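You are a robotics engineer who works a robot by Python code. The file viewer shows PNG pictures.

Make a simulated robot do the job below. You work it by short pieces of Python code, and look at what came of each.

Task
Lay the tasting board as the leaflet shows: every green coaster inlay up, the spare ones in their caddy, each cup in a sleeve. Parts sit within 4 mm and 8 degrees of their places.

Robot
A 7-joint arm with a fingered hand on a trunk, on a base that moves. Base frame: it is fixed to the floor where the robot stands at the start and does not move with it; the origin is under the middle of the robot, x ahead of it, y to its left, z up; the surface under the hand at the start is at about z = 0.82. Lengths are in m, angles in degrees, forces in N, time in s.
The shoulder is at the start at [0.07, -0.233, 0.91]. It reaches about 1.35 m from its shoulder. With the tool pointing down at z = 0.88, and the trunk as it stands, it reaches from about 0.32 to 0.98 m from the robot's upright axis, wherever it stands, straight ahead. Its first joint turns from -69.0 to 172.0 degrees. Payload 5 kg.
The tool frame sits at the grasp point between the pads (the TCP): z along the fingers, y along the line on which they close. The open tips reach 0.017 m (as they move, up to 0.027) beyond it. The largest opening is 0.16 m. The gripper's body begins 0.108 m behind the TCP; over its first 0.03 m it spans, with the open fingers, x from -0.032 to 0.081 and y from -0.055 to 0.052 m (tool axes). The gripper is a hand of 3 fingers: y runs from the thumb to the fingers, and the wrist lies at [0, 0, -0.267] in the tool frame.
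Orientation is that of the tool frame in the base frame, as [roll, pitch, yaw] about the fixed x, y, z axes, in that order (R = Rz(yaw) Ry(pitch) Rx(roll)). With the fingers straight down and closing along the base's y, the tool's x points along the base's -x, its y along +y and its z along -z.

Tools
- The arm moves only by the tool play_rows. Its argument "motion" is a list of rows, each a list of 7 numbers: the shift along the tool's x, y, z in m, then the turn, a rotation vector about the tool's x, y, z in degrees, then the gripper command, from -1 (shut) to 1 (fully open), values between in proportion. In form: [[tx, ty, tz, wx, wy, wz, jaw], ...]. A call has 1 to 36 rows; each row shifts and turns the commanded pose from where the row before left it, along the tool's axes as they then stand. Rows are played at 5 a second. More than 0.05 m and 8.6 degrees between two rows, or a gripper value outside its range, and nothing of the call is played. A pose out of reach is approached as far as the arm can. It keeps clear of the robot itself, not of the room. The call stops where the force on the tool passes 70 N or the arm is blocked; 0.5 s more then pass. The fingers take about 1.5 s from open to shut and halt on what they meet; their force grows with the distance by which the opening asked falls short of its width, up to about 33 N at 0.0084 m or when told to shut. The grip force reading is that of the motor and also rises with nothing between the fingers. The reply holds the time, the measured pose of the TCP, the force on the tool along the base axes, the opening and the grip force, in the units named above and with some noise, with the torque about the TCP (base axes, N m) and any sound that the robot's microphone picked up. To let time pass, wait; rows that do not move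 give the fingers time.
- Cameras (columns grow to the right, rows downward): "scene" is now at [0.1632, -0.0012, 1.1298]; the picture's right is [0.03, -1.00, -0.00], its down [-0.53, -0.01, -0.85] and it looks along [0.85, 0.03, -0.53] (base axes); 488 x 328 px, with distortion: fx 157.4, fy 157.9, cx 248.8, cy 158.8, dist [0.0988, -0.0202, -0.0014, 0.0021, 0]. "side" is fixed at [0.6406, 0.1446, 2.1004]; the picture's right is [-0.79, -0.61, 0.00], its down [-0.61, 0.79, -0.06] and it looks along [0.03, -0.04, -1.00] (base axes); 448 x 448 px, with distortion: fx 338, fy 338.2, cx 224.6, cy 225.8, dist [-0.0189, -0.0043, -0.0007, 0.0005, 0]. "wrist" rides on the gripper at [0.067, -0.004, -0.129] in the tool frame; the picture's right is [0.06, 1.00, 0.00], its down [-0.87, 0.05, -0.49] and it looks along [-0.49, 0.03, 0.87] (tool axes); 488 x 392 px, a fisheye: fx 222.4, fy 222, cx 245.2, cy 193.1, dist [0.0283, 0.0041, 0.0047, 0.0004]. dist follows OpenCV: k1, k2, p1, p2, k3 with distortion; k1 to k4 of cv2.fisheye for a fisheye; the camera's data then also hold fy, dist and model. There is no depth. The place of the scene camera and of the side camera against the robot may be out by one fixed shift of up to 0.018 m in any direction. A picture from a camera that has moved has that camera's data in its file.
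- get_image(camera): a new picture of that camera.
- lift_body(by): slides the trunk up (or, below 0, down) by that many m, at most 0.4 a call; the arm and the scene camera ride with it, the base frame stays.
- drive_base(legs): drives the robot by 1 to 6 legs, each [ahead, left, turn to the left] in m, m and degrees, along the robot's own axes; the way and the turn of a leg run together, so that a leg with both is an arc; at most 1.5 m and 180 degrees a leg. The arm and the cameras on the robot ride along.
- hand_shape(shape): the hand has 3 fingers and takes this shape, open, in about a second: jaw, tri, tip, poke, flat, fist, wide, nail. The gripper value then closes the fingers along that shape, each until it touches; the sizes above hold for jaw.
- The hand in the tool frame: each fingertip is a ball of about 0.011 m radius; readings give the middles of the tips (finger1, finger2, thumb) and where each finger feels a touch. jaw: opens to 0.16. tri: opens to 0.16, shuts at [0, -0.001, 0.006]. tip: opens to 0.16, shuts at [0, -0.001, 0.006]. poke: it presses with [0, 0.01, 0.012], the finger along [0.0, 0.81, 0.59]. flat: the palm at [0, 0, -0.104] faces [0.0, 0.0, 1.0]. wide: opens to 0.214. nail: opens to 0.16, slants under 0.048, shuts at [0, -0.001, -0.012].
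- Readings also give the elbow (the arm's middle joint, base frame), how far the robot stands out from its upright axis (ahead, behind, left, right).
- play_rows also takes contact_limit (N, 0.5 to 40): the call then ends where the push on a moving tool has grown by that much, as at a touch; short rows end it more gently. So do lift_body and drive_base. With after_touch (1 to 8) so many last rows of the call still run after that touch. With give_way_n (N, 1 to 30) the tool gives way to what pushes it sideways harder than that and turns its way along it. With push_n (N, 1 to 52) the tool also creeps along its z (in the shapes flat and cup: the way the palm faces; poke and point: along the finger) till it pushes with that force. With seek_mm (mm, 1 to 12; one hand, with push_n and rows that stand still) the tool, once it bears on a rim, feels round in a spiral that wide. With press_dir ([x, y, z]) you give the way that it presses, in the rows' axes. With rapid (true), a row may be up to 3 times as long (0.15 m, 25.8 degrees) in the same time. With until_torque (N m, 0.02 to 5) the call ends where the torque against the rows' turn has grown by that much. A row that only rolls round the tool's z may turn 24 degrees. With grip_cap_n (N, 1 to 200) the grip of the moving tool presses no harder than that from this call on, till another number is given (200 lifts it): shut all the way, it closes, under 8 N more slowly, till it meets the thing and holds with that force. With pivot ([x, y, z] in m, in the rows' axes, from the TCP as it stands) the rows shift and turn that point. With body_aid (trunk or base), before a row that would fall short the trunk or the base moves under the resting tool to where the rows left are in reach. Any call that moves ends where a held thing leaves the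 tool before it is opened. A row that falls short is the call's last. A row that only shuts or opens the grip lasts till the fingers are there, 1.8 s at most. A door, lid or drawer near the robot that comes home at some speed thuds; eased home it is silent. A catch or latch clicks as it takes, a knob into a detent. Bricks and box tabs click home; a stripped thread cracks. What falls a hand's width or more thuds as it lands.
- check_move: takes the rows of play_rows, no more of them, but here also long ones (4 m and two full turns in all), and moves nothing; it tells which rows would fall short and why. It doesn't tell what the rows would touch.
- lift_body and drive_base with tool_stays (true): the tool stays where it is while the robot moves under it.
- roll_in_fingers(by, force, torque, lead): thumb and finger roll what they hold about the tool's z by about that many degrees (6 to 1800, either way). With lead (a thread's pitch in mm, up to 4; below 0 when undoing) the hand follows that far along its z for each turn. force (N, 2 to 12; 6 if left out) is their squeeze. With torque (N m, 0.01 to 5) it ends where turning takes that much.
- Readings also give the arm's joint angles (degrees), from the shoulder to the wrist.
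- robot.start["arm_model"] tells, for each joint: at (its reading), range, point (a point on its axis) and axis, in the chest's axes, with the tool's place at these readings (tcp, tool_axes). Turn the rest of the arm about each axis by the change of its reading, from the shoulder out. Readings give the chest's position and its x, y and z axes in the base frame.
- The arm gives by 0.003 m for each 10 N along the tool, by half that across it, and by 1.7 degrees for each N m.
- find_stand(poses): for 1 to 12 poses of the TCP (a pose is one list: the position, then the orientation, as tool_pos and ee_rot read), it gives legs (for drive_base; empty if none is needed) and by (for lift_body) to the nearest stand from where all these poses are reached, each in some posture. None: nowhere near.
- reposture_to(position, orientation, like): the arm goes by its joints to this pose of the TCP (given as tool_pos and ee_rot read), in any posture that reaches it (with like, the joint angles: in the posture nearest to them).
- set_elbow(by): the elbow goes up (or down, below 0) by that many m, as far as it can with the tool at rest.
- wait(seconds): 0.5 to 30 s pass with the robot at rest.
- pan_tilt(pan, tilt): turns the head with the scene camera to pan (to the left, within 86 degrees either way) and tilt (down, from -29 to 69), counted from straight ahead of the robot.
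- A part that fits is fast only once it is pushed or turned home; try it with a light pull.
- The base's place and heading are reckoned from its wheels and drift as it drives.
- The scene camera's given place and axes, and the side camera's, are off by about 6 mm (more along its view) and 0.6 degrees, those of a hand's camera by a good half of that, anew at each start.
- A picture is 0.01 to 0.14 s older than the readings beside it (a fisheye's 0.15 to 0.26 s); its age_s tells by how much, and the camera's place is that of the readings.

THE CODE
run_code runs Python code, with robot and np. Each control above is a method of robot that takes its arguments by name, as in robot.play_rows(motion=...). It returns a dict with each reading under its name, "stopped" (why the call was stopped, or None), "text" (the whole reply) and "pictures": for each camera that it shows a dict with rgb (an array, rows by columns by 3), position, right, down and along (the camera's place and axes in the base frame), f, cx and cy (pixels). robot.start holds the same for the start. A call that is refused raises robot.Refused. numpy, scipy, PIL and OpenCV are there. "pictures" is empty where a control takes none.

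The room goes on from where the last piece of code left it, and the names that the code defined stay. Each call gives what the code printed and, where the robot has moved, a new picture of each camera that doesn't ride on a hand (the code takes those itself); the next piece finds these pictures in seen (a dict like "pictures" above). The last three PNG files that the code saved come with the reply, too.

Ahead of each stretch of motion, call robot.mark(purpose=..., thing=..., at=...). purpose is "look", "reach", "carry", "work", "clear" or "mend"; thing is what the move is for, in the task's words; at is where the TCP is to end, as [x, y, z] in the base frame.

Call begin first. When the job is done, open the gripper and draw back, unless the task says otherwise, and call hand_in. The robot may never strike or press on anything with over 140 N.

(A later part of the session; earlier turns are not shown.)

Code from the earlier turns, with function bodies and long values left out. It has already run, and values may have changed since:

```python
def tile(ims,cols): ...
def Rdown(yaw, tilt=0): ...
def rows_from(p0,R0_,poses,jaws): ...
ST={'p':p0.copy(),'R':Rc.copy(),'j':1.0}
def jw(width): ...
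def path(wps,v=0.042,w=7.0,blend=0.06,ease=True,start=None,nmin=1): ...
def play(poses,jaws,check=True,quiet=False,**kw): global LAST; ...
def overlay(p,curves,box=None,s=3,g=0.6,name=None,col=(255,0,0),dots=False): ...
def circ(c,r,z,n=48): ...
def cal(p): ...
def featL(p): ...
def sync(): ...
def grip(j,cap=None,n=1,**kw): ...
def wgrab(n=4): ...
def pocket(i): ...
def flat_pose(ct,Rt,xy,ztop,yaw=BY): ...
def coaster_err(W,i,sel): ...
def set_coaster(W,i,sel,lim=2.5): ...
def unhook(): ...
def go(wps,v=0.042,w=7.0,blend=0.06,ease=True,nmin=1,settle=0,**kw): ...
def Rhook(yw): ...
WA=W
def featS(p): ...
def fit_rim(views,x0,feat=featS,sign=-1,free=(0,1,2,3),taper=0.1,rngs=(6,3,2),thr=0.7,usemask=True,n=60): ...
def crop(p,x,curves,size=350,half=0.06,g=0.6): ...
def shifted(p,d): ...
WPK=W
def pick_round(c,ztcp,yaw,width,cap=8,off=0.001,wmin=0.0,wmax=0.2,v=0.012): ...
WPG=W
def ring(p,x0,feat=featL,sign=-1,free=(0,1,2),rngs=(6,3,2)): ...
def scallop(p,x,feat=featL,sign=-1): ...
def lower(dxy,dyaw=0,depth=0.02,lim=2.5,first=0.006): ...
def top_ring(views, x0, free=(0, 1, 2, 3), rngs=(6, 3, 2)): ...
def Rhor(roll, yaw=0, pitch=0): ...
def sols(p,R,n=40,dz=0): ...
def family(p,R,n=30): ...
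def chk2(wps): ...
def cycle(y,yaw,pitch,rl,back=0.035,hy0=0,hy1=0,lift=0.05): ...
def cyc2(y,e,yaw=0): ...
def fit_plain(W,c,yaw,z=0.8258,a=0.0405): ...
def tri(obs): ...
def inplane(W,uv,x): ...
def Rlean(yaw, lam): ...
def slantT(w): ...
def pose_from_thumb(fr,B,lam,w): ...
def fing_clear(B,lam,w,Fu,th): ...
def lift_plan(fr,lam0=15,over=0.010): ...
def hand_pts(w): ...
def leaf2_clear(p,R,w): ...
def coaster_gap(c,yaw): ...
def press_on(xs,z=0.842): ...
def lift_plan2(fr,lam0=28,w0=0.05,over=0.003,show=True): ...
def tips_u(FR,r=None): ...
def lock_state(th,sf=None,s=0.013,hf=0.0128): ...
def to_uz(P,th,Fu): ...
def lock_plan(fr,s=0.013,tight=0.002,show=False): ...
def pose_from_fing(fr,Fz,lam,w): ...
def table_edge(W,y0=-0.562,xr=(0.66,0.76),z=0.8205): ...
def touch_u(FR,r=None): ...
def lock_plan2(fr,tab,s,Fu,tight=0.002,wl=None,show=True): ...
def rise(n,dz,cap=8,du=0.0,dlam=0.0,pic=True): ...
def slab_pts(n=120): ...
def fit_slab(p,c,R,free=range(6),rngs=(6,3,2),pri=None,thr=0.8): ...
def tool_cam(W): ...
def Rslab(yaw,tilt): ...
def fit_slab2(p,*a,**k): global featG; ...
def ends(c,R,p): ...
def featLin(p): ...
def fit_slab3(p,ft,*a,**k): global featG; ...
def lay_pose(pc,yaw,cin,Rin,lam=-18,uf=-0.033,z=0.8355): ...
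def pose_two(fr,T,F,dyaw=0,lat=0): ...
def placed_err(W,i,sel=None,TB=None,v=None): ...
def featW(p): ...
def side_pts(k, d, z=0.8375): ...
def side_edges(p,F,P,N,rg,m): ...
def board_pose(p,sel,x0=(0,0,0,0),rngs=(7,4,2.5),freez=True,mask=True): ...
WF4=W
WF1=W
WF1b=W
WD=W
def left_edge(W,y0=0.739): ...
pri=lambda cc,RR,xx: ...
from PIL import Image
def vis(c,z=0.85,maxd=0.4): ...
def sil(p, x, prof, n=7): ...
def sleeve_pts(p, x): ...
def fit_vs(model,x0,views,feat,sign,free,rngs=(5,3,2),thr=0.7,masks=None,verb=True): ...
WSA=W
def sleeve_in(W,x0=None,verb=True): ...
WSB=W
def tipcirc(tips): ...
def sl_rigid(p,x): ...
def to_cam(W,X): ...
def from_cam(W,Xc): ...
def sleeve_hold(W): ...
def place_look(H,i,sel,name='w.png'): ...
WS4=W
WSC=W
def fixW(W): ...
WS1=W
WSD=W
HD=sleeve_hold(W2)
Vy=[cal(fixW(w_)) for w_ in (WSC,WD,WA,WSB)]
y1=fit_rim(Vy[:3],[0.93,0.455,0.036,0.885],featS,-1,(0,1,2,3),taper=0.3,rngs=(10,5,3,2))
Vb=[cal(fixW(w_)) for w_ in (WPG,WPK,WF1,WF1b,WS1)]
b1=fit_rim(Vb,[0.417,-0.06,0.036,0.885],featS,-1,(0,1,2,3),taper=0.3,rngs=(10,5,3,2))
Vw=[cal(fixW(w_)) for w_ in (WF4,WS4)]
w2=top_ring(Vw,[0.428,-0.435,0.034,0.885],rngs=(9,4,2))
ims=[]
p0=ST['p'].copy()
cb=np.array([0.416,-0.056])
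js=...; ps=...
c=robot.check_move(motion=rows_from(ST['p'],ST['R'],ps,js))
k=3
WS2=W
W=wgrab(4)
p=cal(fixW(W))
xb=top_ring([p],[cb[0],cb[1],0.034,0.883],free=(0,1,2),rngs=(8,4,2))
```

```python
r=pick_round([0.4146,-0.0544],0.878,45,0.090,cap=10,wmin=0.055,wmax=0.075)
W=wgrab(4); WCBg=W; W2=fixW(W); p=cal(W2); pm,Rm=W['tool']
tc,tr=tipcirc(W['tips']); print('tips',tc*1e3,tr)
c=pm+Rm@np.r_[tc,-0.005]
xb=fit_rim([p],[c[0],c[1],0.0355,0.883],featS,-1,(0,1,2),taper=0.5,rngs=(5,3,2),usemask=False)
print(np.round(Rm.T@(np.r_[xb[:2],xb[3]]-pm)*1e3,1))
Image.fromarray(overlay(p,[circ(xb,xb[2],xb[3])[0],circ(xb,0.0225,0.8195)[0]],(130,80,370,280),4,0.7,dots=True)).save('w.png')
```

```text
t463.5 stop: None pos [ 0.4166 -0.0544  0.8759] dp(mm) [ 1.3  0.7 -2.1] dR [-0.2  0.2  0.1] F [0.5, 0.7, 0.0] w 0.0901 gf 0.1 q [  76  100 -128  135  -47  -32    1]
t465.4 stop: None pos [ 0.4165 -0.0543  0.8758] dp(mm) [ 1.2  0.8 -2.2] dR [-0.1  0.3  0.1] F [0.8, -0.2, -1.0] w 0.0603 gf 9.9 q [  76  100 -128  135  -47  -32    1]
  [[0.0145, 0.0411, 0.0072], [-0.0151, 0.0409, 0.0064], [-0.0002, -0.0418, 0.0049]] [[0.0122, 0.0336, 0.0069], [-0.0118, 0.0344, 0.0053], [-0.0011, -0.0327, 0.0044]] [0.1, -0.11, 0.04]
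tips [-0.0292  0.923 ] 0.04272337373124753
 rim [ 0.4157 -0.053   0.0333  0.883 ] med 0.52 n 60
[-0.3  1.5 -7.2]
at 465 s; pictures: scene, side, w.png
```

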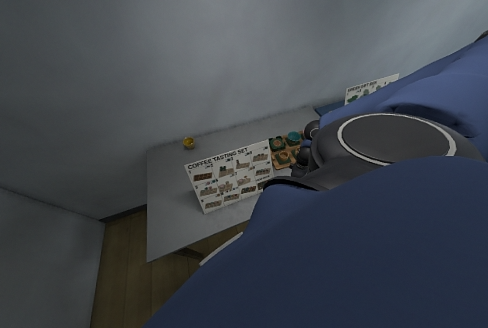

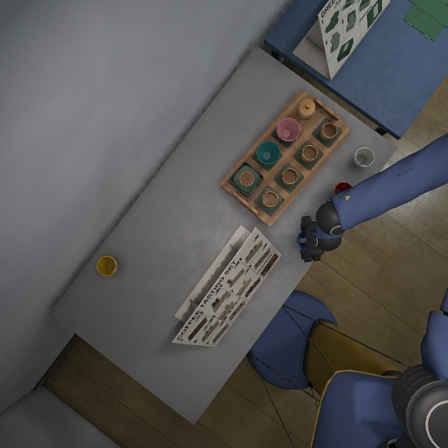

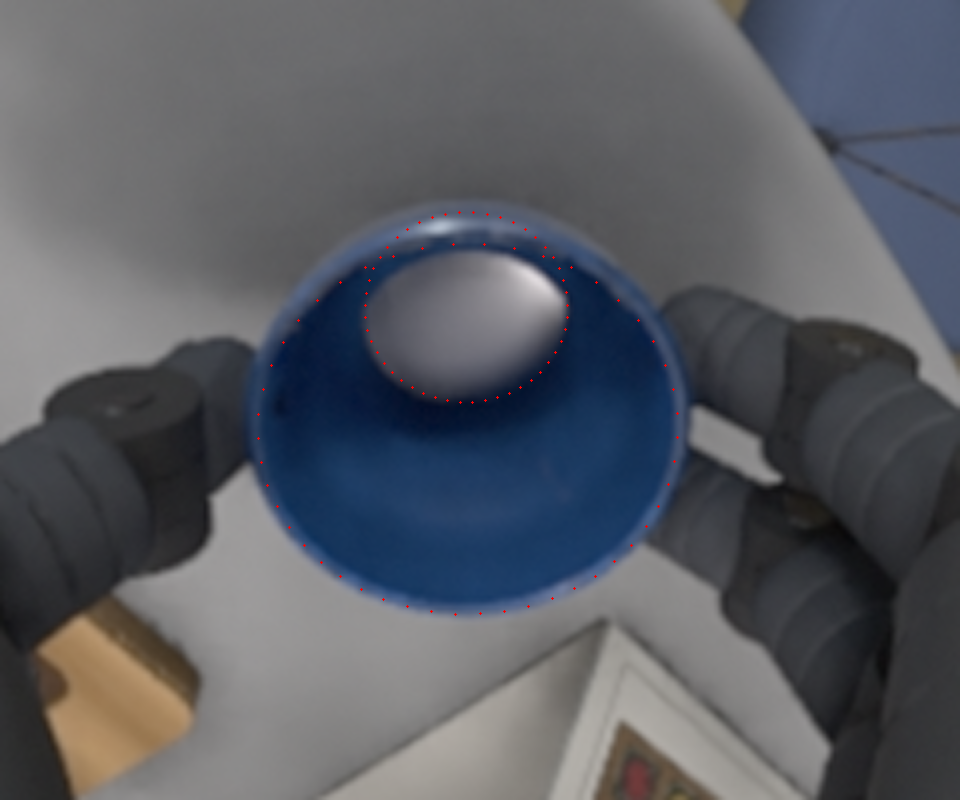

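```python
def cup_hold(W,ci=None):
    W2=fixW(W); pm,Rm=W['tool']; tc,tr=tipcirc(W['tips']); ci=tc if ci is None else ci
    c=pm+Rm@np.r_[ci,0.005]
    return to_cam(W2,[c[0],c[1],0.883]),to_cam(W2,[c[0],c[1],0.8195])
HCb=cup_hold(WCBg,np.array([-0.0002,0.0012]))
t=pocket(1)
robot.mark(purpose="carry",thing="blue cup",at=[float(t[0]),float(t[1]),0.90])
sync()
r=go([([0.418,-0.057,0.945],Rdown(45)),([t[0]-0.02,t[1]+0.017,0.958],),([t[0]+0.001,t[1]-0.001,0.943],)],v=0.036,blend=0.03,settle=2)
def cup_look(H,i,sel,name='w.png'):
    W=wgrab(4); p=cal(W); v,TB=board_pose(p,sel); tg=TB(np.r_[pocket(i),0.8745])
    top,bot=from_cam(W,H[0]),from_cam(W,H[1]); print('top',np.round(top,4),'bottom',np.round(bot,4),'target',np.round(tg,4),'err mm',np.round((bot-tg)*1e3,1))
    a=overlay(p,[circ(top,0.035,top[2])[0],circ(bot,0.0225,bot[2])[0]],(130,80,370,280),4,0.7,dots=True)
    b=overlay(p,[circ(TB(np.r_[pocket(k),0.8745]),0.0271,tg[2])[0] for k in range(4)],None,2,0.7,dots=True)
    Image.fromarray(tile([a,b],2)).save(name); return W,v,TB,tg,bot
W,v,TB,tg,bot=cup_look(HCb,1,[0,2])
```

```text
t469.0 stop: None pos [ 0.6008 -0.2079  0.9438] dp(mm) [0.6 0.1 0.8] dR [-0.4 -0.1  0.3] F [0.3, 0.0, -0.2] w 0.0605 gf 9.9 q [  78  106 -108  115  -62  -10  -14]
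 board dx,dy,dyaw,dz [-0.79 -0.75 -0.01 -0.73] med 0.09 13 41
top [ 0.6    -0.2084  0.9494] bottom [ 0.6004 -0.2086  0.8859] target [ 0.5985 -0.2078  0.8738] err mm [ 1.9 -0.9 12.2]
at 469 s; pictures: scene, side, w.png
```

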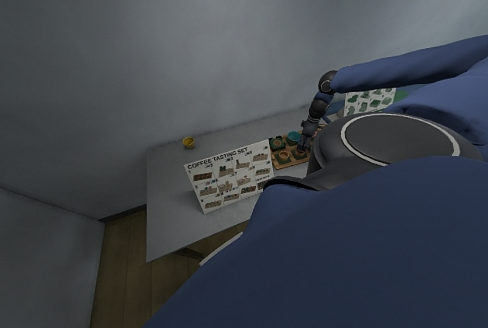

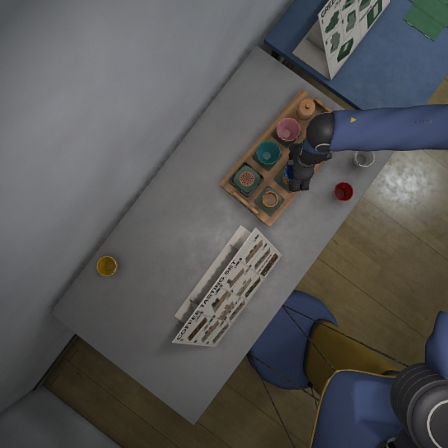

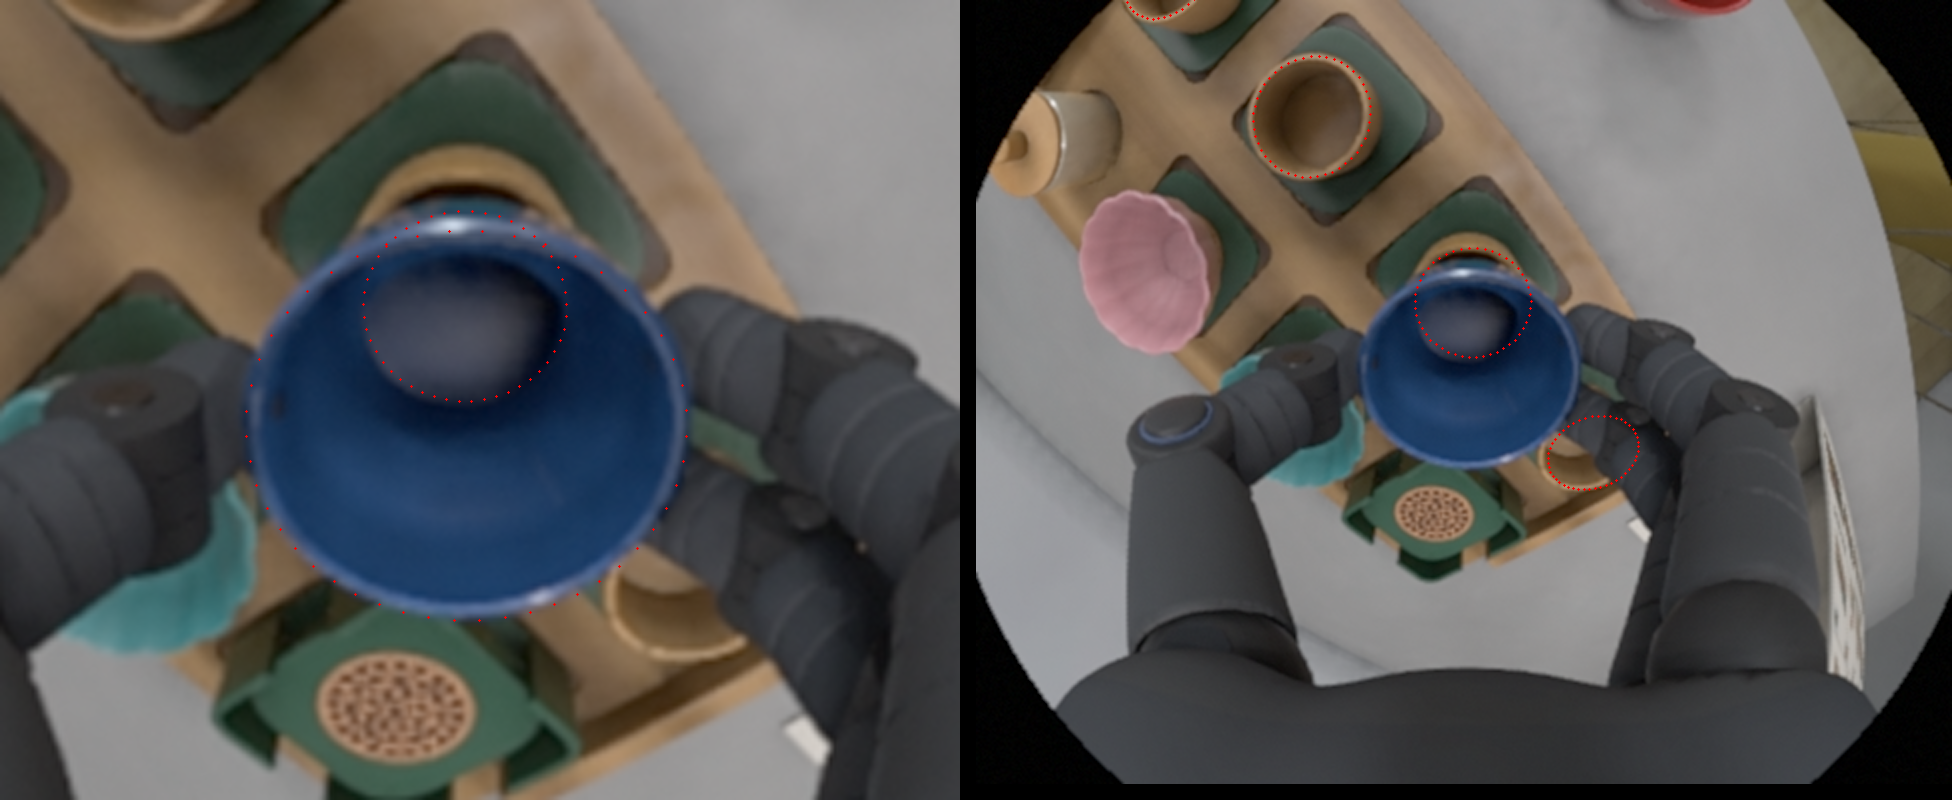

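```python
p=cal(W); pm,Rm=W['tool']
def arc_model(ang0,half,n=21):
    def m(p,x):
        t=np.radians(ang0+np.linspace(-half,half,n)); N=np.c_[np.cos(t),np.sin(t),0*t]
        return np.array([x[0],x[1],x[3]])+x[2]*N,N,np.ones(n,bool)
    return m
mk=[np.ones((392,488),bool)]
a0=np.degrees(np.arctan2(Rm[1,0],Rm[0,0])); print(a0)
xo=fit_vs(arc_model(a0,65),[tg[0],tg[1],0.0268,0.8405+v[3]/1e3],[p],featW,-1,(0,1),rngs=(4,2),masks=mk)
xi=fit_vs(arc_model(a0,45),[tg[0],tg[1],0.0255,tg[2]],[p],featL,1,(0,1),rngs=(3,2),masks=mk)
xf=fit_vs(arc_model(a0,35),[bot[0],bot[1],0.024,bot[2]],[p],lambda p:-featW(p),-1,(0,1),rngs=(4,2),masks=mk)
cur=[arc_model(a0,65)(p,xo)[0],arc_model(a0,45)(p,xi)[0],arc_model(a0,35)(p,xf)[0]]
Image.fromarray(overlay(p,cur,(205,100,290,160),12,0.6,dots=True)).save('w.png')
# inner radius of sleeves from stored top views
for W_,c in ((WSA,(0.781,0.042)),(WSB,(0.919,0.325)),(WSC,(0.812,0.551)),(WSD,(0.599,0.628))):
    q=cal(fixW(W_)); xr=top_ring([q],[c[0],c[1],0.0271,0.853],free=(0,1,2),rngs=(4,2))
    fit_vs(lambda p,x:circ(x,x[2],x[3],48)+(np.ones(48,bool),),[xr[0],xr[1],0.0256,0.853],[q],featL,1,(0,1,2),rngs=(2,1.5),masks=mk)
```

```text
-134.7
 fit [ 0.5971 -0.2103  0.0268  0.8398] med 0.21 n 21
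 fit [ 0.6    -0.2091  0.0255  0.8738] med 0.15 n 21
 fit [ 0.5981 -0.2104  0.024   0.8859] med 0.26 n 21
 top ring [0.7807 0.0431 0.0269 0.853 ] med 0.16 n 44
 fit [0.7805 0.043  0.0255 0.853 ] med 0.18 n 48
 top ring [0.9163 0.3233 0.0271 0.853 ] med 0.15 n 33
 fit [0.9164 0.3234 0.0257 0.853 ] med 0.17 n 48
 top ring [0.8112 0.5496 0.0268 0.853 ] med 0.18 n 25
 fit [0.8114 0.5496 0.0255 0.853 ] med 0.15 n 48
 top ring [0.601  0.6275 0.0272 0.853 ] med 0.18 n 28
 fit [0.6009 0.6272 0.0257 0.853 ] med 0.38 n 48
at 469 s; pictures: w.png
```

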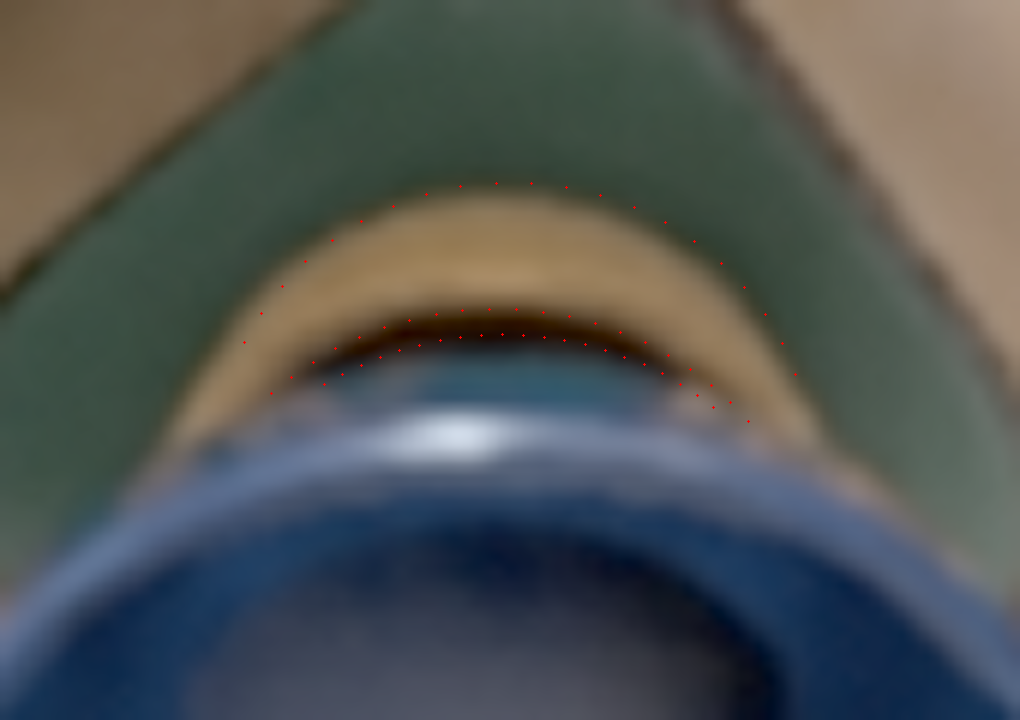

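```python
r=lower([-0.0006,0.0003],0,depth=0.05,lim=2.0,first=0.008)
print(r['stopped'],r.get('mean force'),r['contact_force'],r['grip_width'])
W,v,TB,tg,bot=cup_look(HCb,1,[0,2])
```

```text
t472.2 stop: stopped in row 13: the force on the tool changed by as much as was asked; the commanded pose now lies on the row's line, as far along as the tool got pos [ 0.5998 -0.2071  0.9   ] dp(mm) [-0.4  0.5  6.2] dR [ 0.1  0.1 -0. ] F [-0.1, 0.1, -0.1] w 0.0604 gf 10.1 q [  76  103 -111  113  -56  -10  -15]
stopped in row 13: the force on the tool changed by as much as was asked; the commanded pose now lies on the row's line, as far along as the tool got None [-0.1, 0.1, -0.1] 0.0604
 board dx,dy,dyaw,dz [0.51 0.11 0.02 1.83] med 0.12 11 37
top [ 0.6003 -0.2059  0.9092] bottom [ 0.6007 -0.206   0.8457] target [ 0.5997 -0.2069  0.8763] err mm [  1.    0.9 -30.6]
at 472 s; pictures: scene, side, w.png
```

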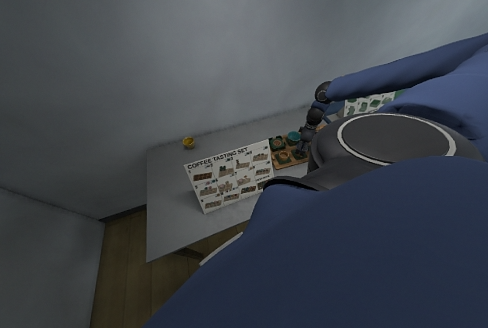

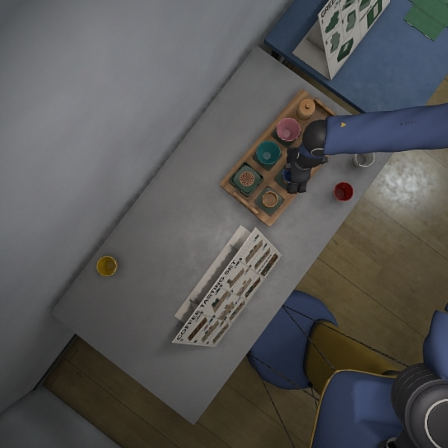

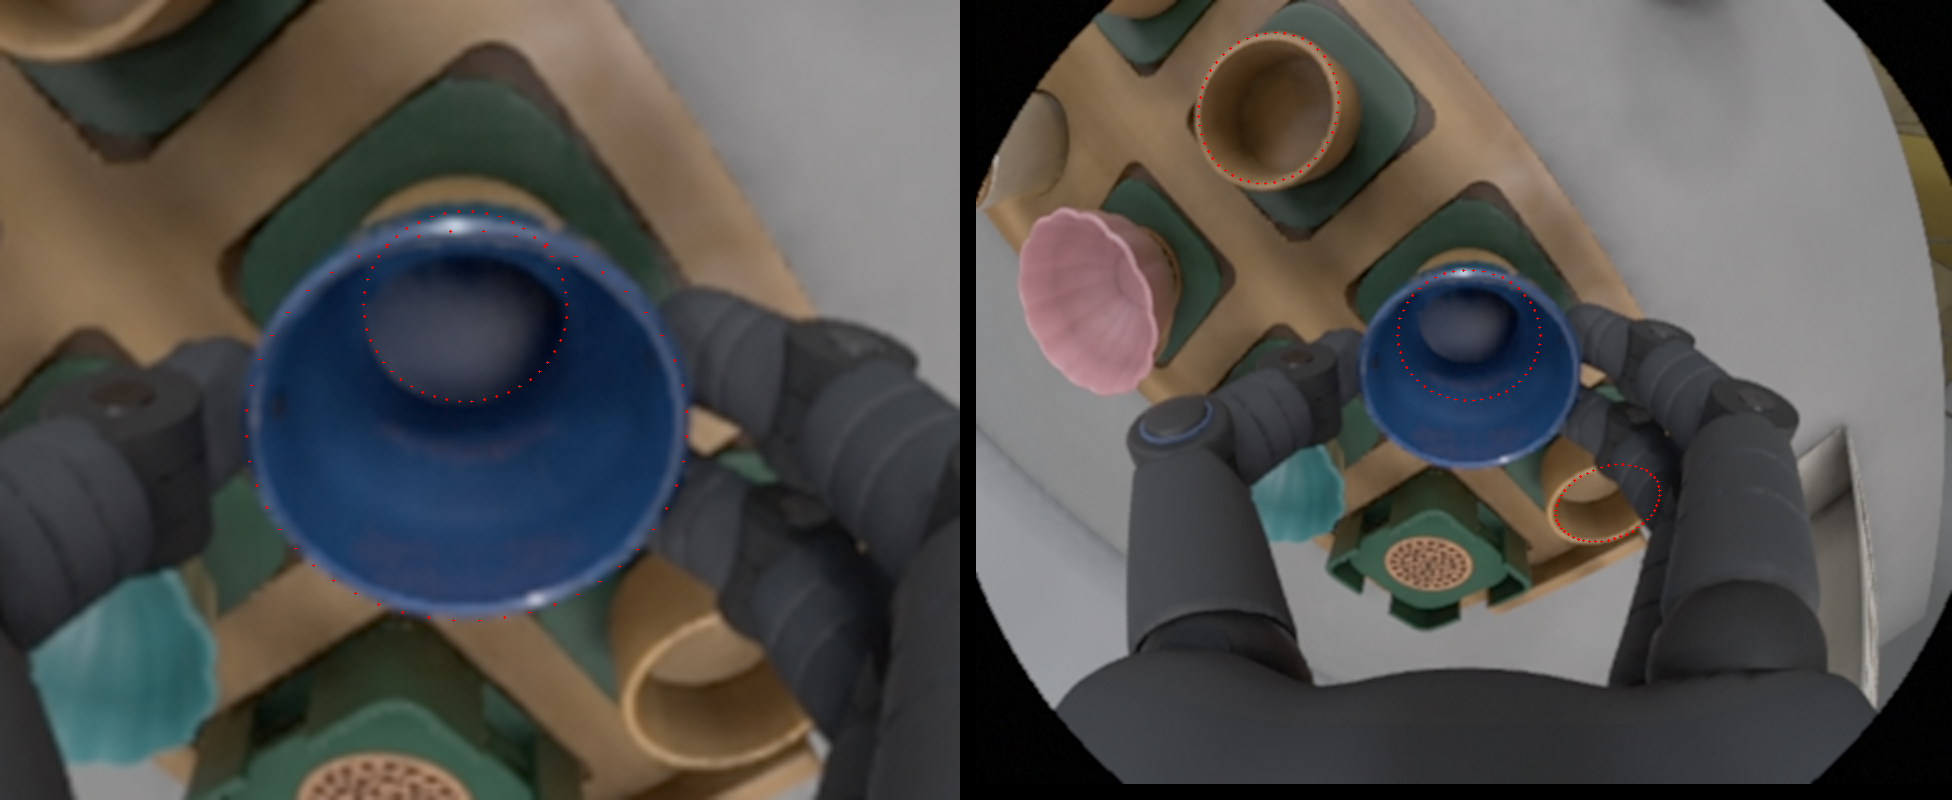

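```python
def release_to(thing,nxt,c,yaw,via=(),zh=0.922,wopen=0.086,zr=0.955,v=0.04):
    sync(); p0=ST['p'].copy(); R0=ST['R']
    robot.mark(purpose="clear",thing=thing,at=[float(p0[0]),float(p0[1]),zr])
    r=grip(jw(wopen))
    ps,js=path([([p0[0],p0[1],zr],R0,jw(wopen+0.002))]+list(via)+[([c[0],c[1],zh],Rdown(yaw),jw(0.094))],v=v,blend=0.02)
    cm=robot.check_move(motion=rows_from(ST['p'],ST['R'],ps,js)[:36]); print(len(ps),cm['text'][:100],[np.round(p_[0],3).tolist() for p_ in ps[:4]])
    k=3; r=play(ps[:k],js[:k]); Wa=wgrab(2)
    robot.mark(purpose="reach",thing=nxt,at=[float(c[0]),float(c[1]),0.877])
    r=play(ps[k:]+[ps[-1]]*2,js[k:]+[js[-1]]*2)
    Image.fromarray(overlay(cal(Wa),[],None,2,0.7,dots=True)).save('a.png')
    return Wa,wgrab(4)
cr=np.array([0.412,-0.281])
WA2,W=release_to("blue cup","red cup",cr,45,via=[([cr[0]+0.035,cr[1]+0.015,0.955],Rdown(45),jw(0.094))])
WCR=W; p=cal(fixW(W))
xr=fit_rim([p],[cr[0],cr[1],0.035,0.883],featS,-1,(0,1,2),taper=0.5,rngs=(10,5,3,2))
Image.fromarray(overlay(p,[circ(xr,xr[2],xr[3])[0],circ(xr,0.0225,0.8195)[0]],None,2,0.7,dots=True)).save('w.png')
```

```text
t473.3 stop: None pos [ 0.6001 -0.2073  0.9002] dp(mm) [ 0.3 -0.2  0.2] dR [-0.1 -0.1  0. ] F [0.0, 1.0, -0.3] w 0.0854 gf 0.1 q [  76  103 -111  113  -56  -10  -15]
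9 every row is in reach
fingertips at the last pose, as now bent (base frame): [[0.364, -0.254, 0.915] [[0.6, -0.207, 0.909], [0.6, -0.207, 0.937], [0.575, -0.217, 0.955], [0.54, -0.23, 0.955]]
t474.5 stop: None pos [ 0.5761 -0.2191  0.9554] dp(mm) [ 1.3 -2.4  0.4] dR [-0.  -0.1  0. ] F [-0.7, -1.1, -0.9] w 0.0892 gf 0.1 q [  77  110 -106  118  -63   -9  -15]
t477.1 stop: None pos [ 0.4127 -0.2813  0.921 ] dp(mm) [ 0.7 -0.3 -1. ] dR [ 0.3 -0.3 -0.2] F [0.0, 0.4, 0.2] w 0.0935 gf 0.0 q [  75  124 -116  123  -52  -12  -28]
 rim [ 0.4154 -0.2772  0.033   0.883 ] med 0.42 n 60
at 477 s; pictures: scene, side, a.png, w.png
```

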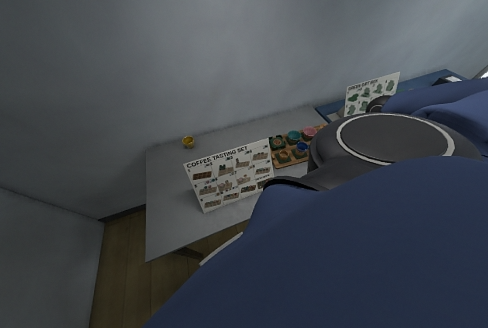

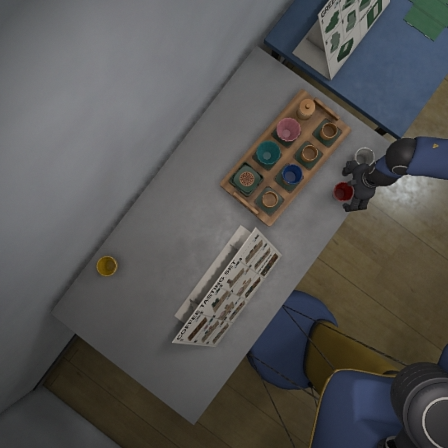

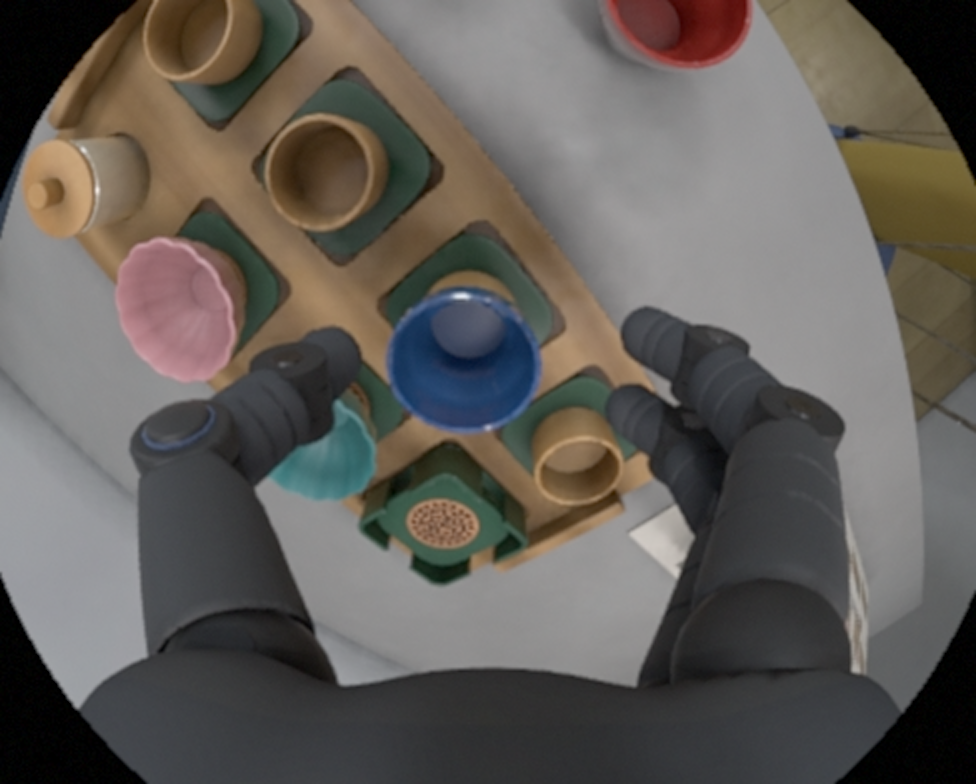

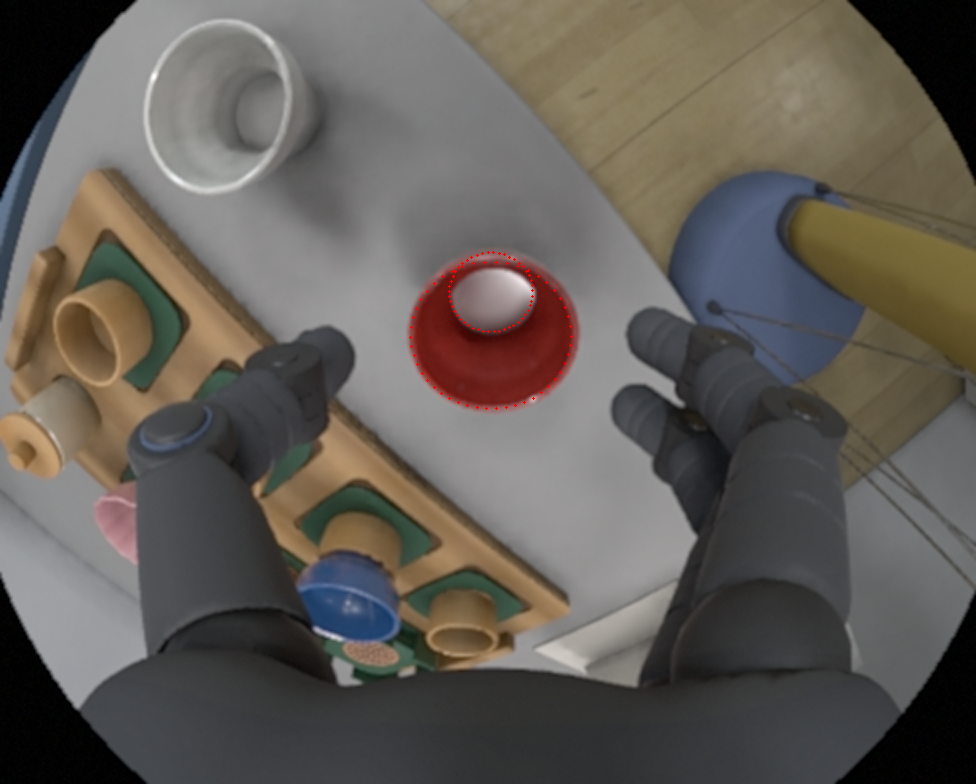

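```python
r=pick_round([0.4148,-0.2778],0.877,45,0.090,cap=10,wmin=0.055,wmax=0.075)
W=wgrab(4); WCRg=W; W2=fixW(W); p=cal(W2); pm,Rm=W['tool']
tc,tr=tipcirc(W['tips']); print('tips',tc*1e3,tr)
c=pm+Rm@np.r_[tc,-0.005]
xb=fit_rim([p],[c[0],c[1],0.0335,0.883],featS,-1,(0,1,2),taper=0.5,rngs=(5,3,2),usemask=False)
cc_=(Rm.T@(np.r_[xb[:2],xb[3]]-pm))[:2]; print(np.round(cc_*1e3,1)); ZR=pm[2]
HCr=cup_hold(WCRg,(tc+cc_)/2)
t=pocket(3)
robot.mark(purpose="carry",thing="red cup",at=[float(t[0]),float(t[1]),0.90])
sync()
r=go([([0.417,-0.279,0.948],Rdown(45)),([t[0]-0.02,t[1]+0.017,0.96],),([t[0]+0.001,t[1]-0.001,0.943],)],v=0.036,blend=0.03,settle=2)
W,v,TB,tg,bot=cup_look(HCr,3,[1,2])
def gap_look(W,tg,bot,v,name='b.png'):
    p=cal(W); pm,Rm=W['tool']; a0=np.degrees(np.arctan2(Rm[1,0],Rm[0,0]))
    xo=fit_vs(arc_model(a0,65),[tg[0],tg[1],0.0278,0.8405+v[3]/1e3],[p],featW,-1,(0,1),rngs=(4,2),masks=mk)
    xi=fit_vs(arc_model(a0,45),[tg[0],tg[1],0.0255,tg[2]],[p],featL,1,(0,1),rngs=(3,2),masks=mk)
    cur=[arc_model(a0,65)(p,xo)[0],arc_model(a0,45)(p,xi)[0],arc_model(a0,35)(p,[bot[0],bot[1],0.025,bot[2]])[0]]
    Image.fromarray(overlay(p,cur,(205,100,290,160),12,0.6,dots=True)).save(name); return xo,xi
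xo,xi=gap_look(W,tg,bot,v)
```

```text
t478.6 stop: None pos [ 0.4145 -0.2783  0.8763] dp(mm) [-1.   0.2 -0.7] dR [-0.1  0.1 -0.1] F [0.9, 0.5, -0.6] w 0.0895 gf 0.1 q [  77  121 -123  120  -47  -15  -29]
t480.4 stop: None pos [ 0.4148 -0.2784  0.8764] dp(mm) [-0.7  0.1 -0.6] dR [-0.1  0.  -0.2] F [0.0, -0.3, -0.5] w 0.0608 gf 10.3 q [  77  121 -123  120  -47  -15  -29]
  [[0.0145, 0.0412, 0.0075], [-0.0149, 0.042, 0.0063], [-0.0002, -0.042, 0.0058]] [[0.0122, 0.0327, 0.0051], [-0.0132, 0.0336, 0.0064], [-0.0024, -0.0327, 0.0041]] [-0.02, 0.08, 0.03]
tips [-1.3022  1.0934] 0.043107454987049196
 rim [ 0.4149 -0.2775  0.0332  0.883 ] med 0.45 n 60
[-0.7  0.6]
t484.0 stop: None pos [ 0.5876 -0.4346  0.9433] dp(mm) [0.  0.3 0.3] dR [0.  0.  0.5] F [0.5, 0.1, -0.5] w 0.0606 gf 10.5 q [  74  113 -106   95  -58    3  -39]
 board dx,dy,dyaw,dz [-0.78 -0.67 -0.02  3.1 ] med 0.1 6 39
top [ 0.587  -0.4309  0.9507] bottom [ 0.5871 -0.4307  0.8872] target [ 0.5857 -0.4346  0.8776] err mm [1.4 3.9 9.6]
 fit [ 0.585  -0.4346  0.0278  0.8436] med 0.13 n 21
 fit [ 0.5853 -0.4325  0.0255  0.8776] med 0.14 n 21
at 484 s; pictures: scene, side, w.png, b.png
```

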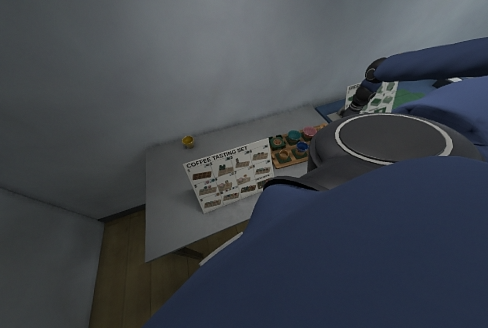

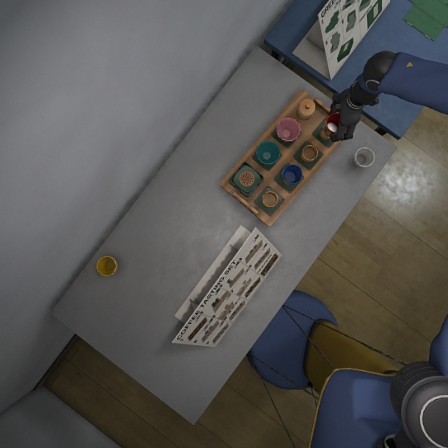

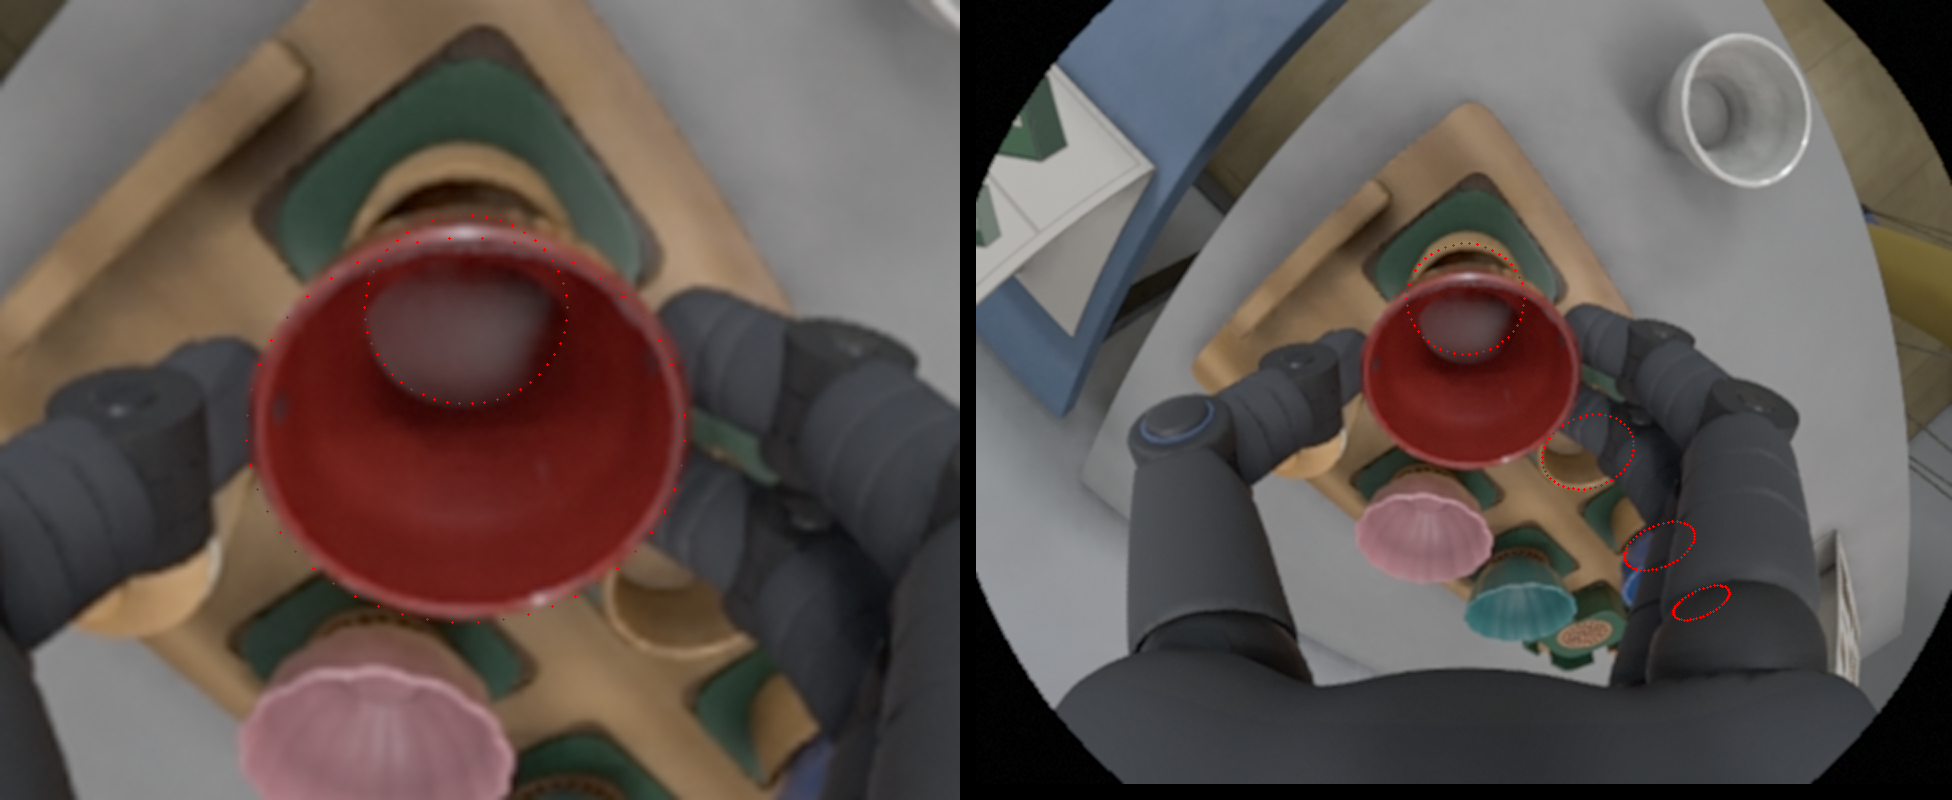

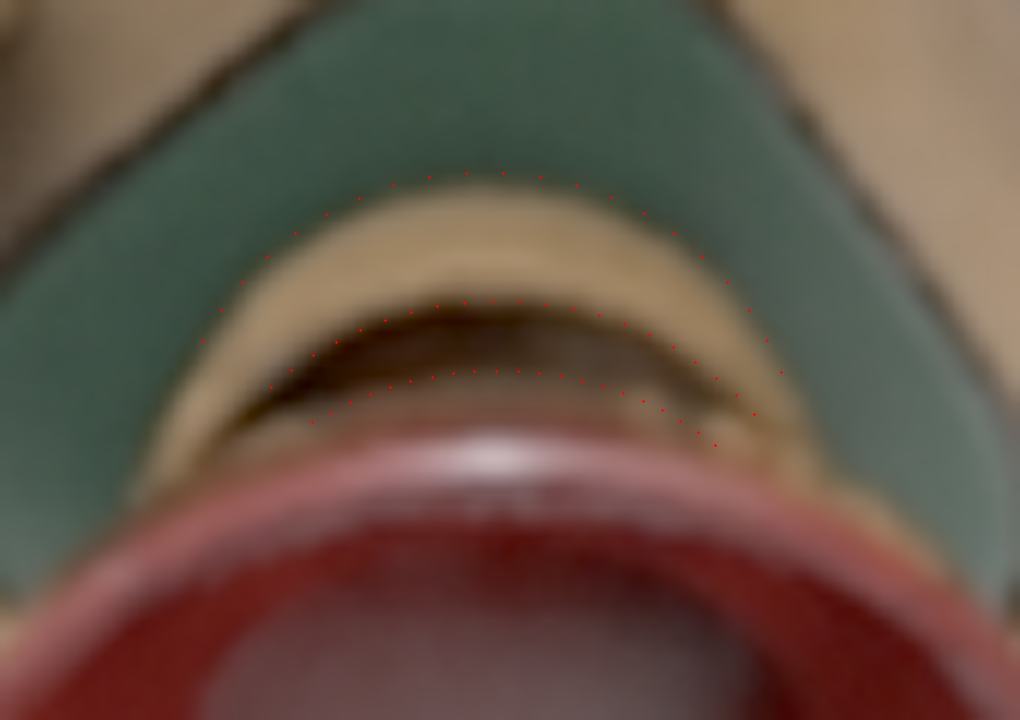

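```python
r=lower([-0.0017,-0.0024],0,depth=0.05,lim=2.0,first=0.006)
print(r['stopped'],r.get('mean force'),r['contact_force'],r['grip_width'],'rise',r['tool_pos'][2]-ZR)
W,v,TB,tg,bot=cup_look(HCr,3,[1,2])
```

```text
t487.1 stop: stopped in row 13: the force on the tool changed by as much as was asked; the commanded pose now lies on the row's line, as far along as the tool got pos [ 0.5856 -0.437   0.9019] dp(mm) [-0.3  0.   8.6] dR [0.1 0.1 0. ] F [-0.8, -0.2, 1.0] w 0.0606 gf 10.8 q [  75  110 -113   92  -53    4  -39]
stopped in row 13: the force on the tool changed by as much as was asked; the commanded pose now lies on the row's line, as far along as the tool got None [-0.8, -0.2, 1.0] 0.0606 rise 0.025500000000000078
 board dx,dy,dyaw,dz [ 0.92 -2.6   0.01  0.27] med 0.11 2 44
top [ 0.5863 -0.4368  0.909 ] bottom [ 0.5863 -0.4367  0.8455] target [ 0.5875 -0.4365  0.8748] err mm [ -1.2  -0.1 -29.3]
at 487 s; pictures: scene, side, w.png
```

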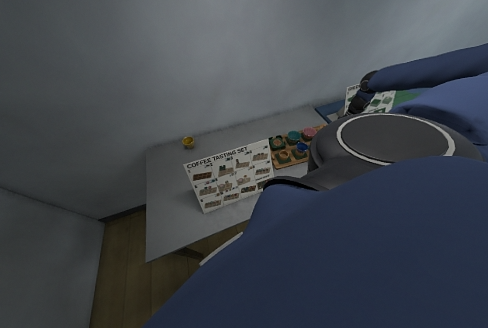

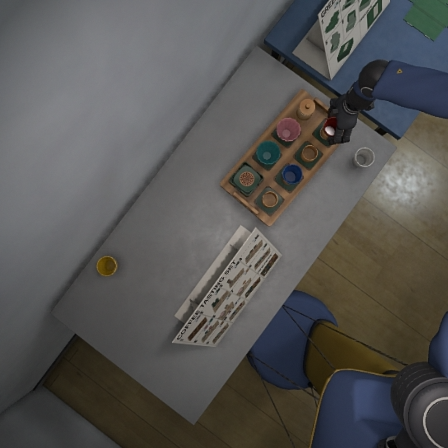

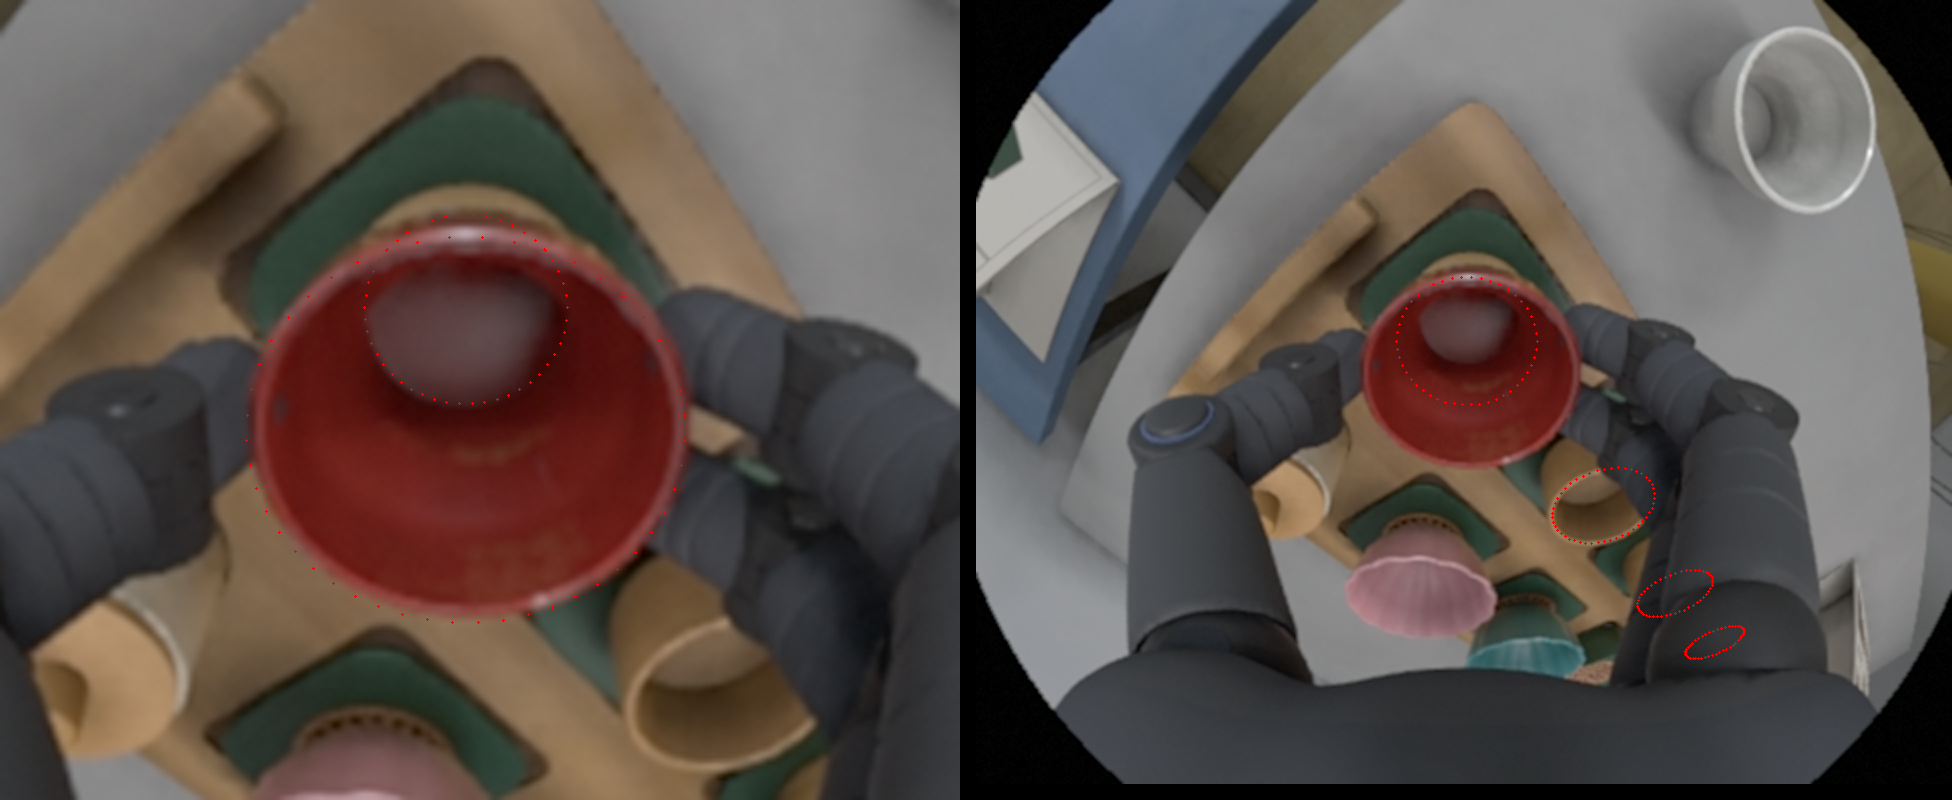

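```python
xw=top_ring([cal(fixW(W)),cal(fixW(WCR))],[0.431,-0.43,0.034,0.883],rngs=(8,4,2))
cw=xw[:2]
WA4,W=release_to("red cup","white cup",cw,45,via=[([cw[0]+0.035,cw[1],0.955],Rdown(45),jw(0.094))])
WCW=W; p=cal(fixW(W))
xw2=top_ring([p],xw,free=(0,1,2),rngs=(8,4,2))
Image.fromarray(overlay(p,[circ(xw2,xw2[2],xw2[3])[0],circ(xw2,0.0225,0.8195)[0]],None,2,0.7,dots=True)).save('w.png')
```

```text
top ring [ 0.4273 -0.4266  0.034   0.8832] med 0.23 n 96
t488.3 stop: None pos [ 0.5871 -0.4377  0.9018] dp(mm) [ 1.5 -0.7 -0.1] dR [-0.1 -0.1 -0. ] F [-0.2, 0.1, 0.3] w 0.086 gf 0.0 q [  75  110 -113   92  -53    3  -39]
8 every row is in reach
fingertips at the last pose, as now bent (base frame): [[0.38, -0.398, 0.915], [[0.586, -0.437, 0.911], [0.585, -0.437, 0.938], [0.559, -0.435, 0.955], [0.524, -0.432, 0.955]]
t489.4 stop: None pos [ 0.5607 -0.4339  0.9544] dp(mm) [ 1.3  0.9 -0.6] dR [-0.1 -0.1  0.1] F [0.3, -0.6, -0.6] w 0.0894 gf 0.1 q [  74  116 -106   97  -58    3  -39]
t491.5 stop: None pos [ 0.4283 -0.4273  0.9213] dp(mm) [ 1.  -0.7 -0.7] dR [-0.1  0.1 -0.1] F [-0.1, 0.4, 0.2] w 0.0935 gf 0.0 q [  74  125 -115  106  -51   -2  -42]
 top ring [ 0.4282 -0.4278  0.034   0.8832] med 0.17 n 48
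at 492 s; pictures: scene, side, a.png, w.png
```

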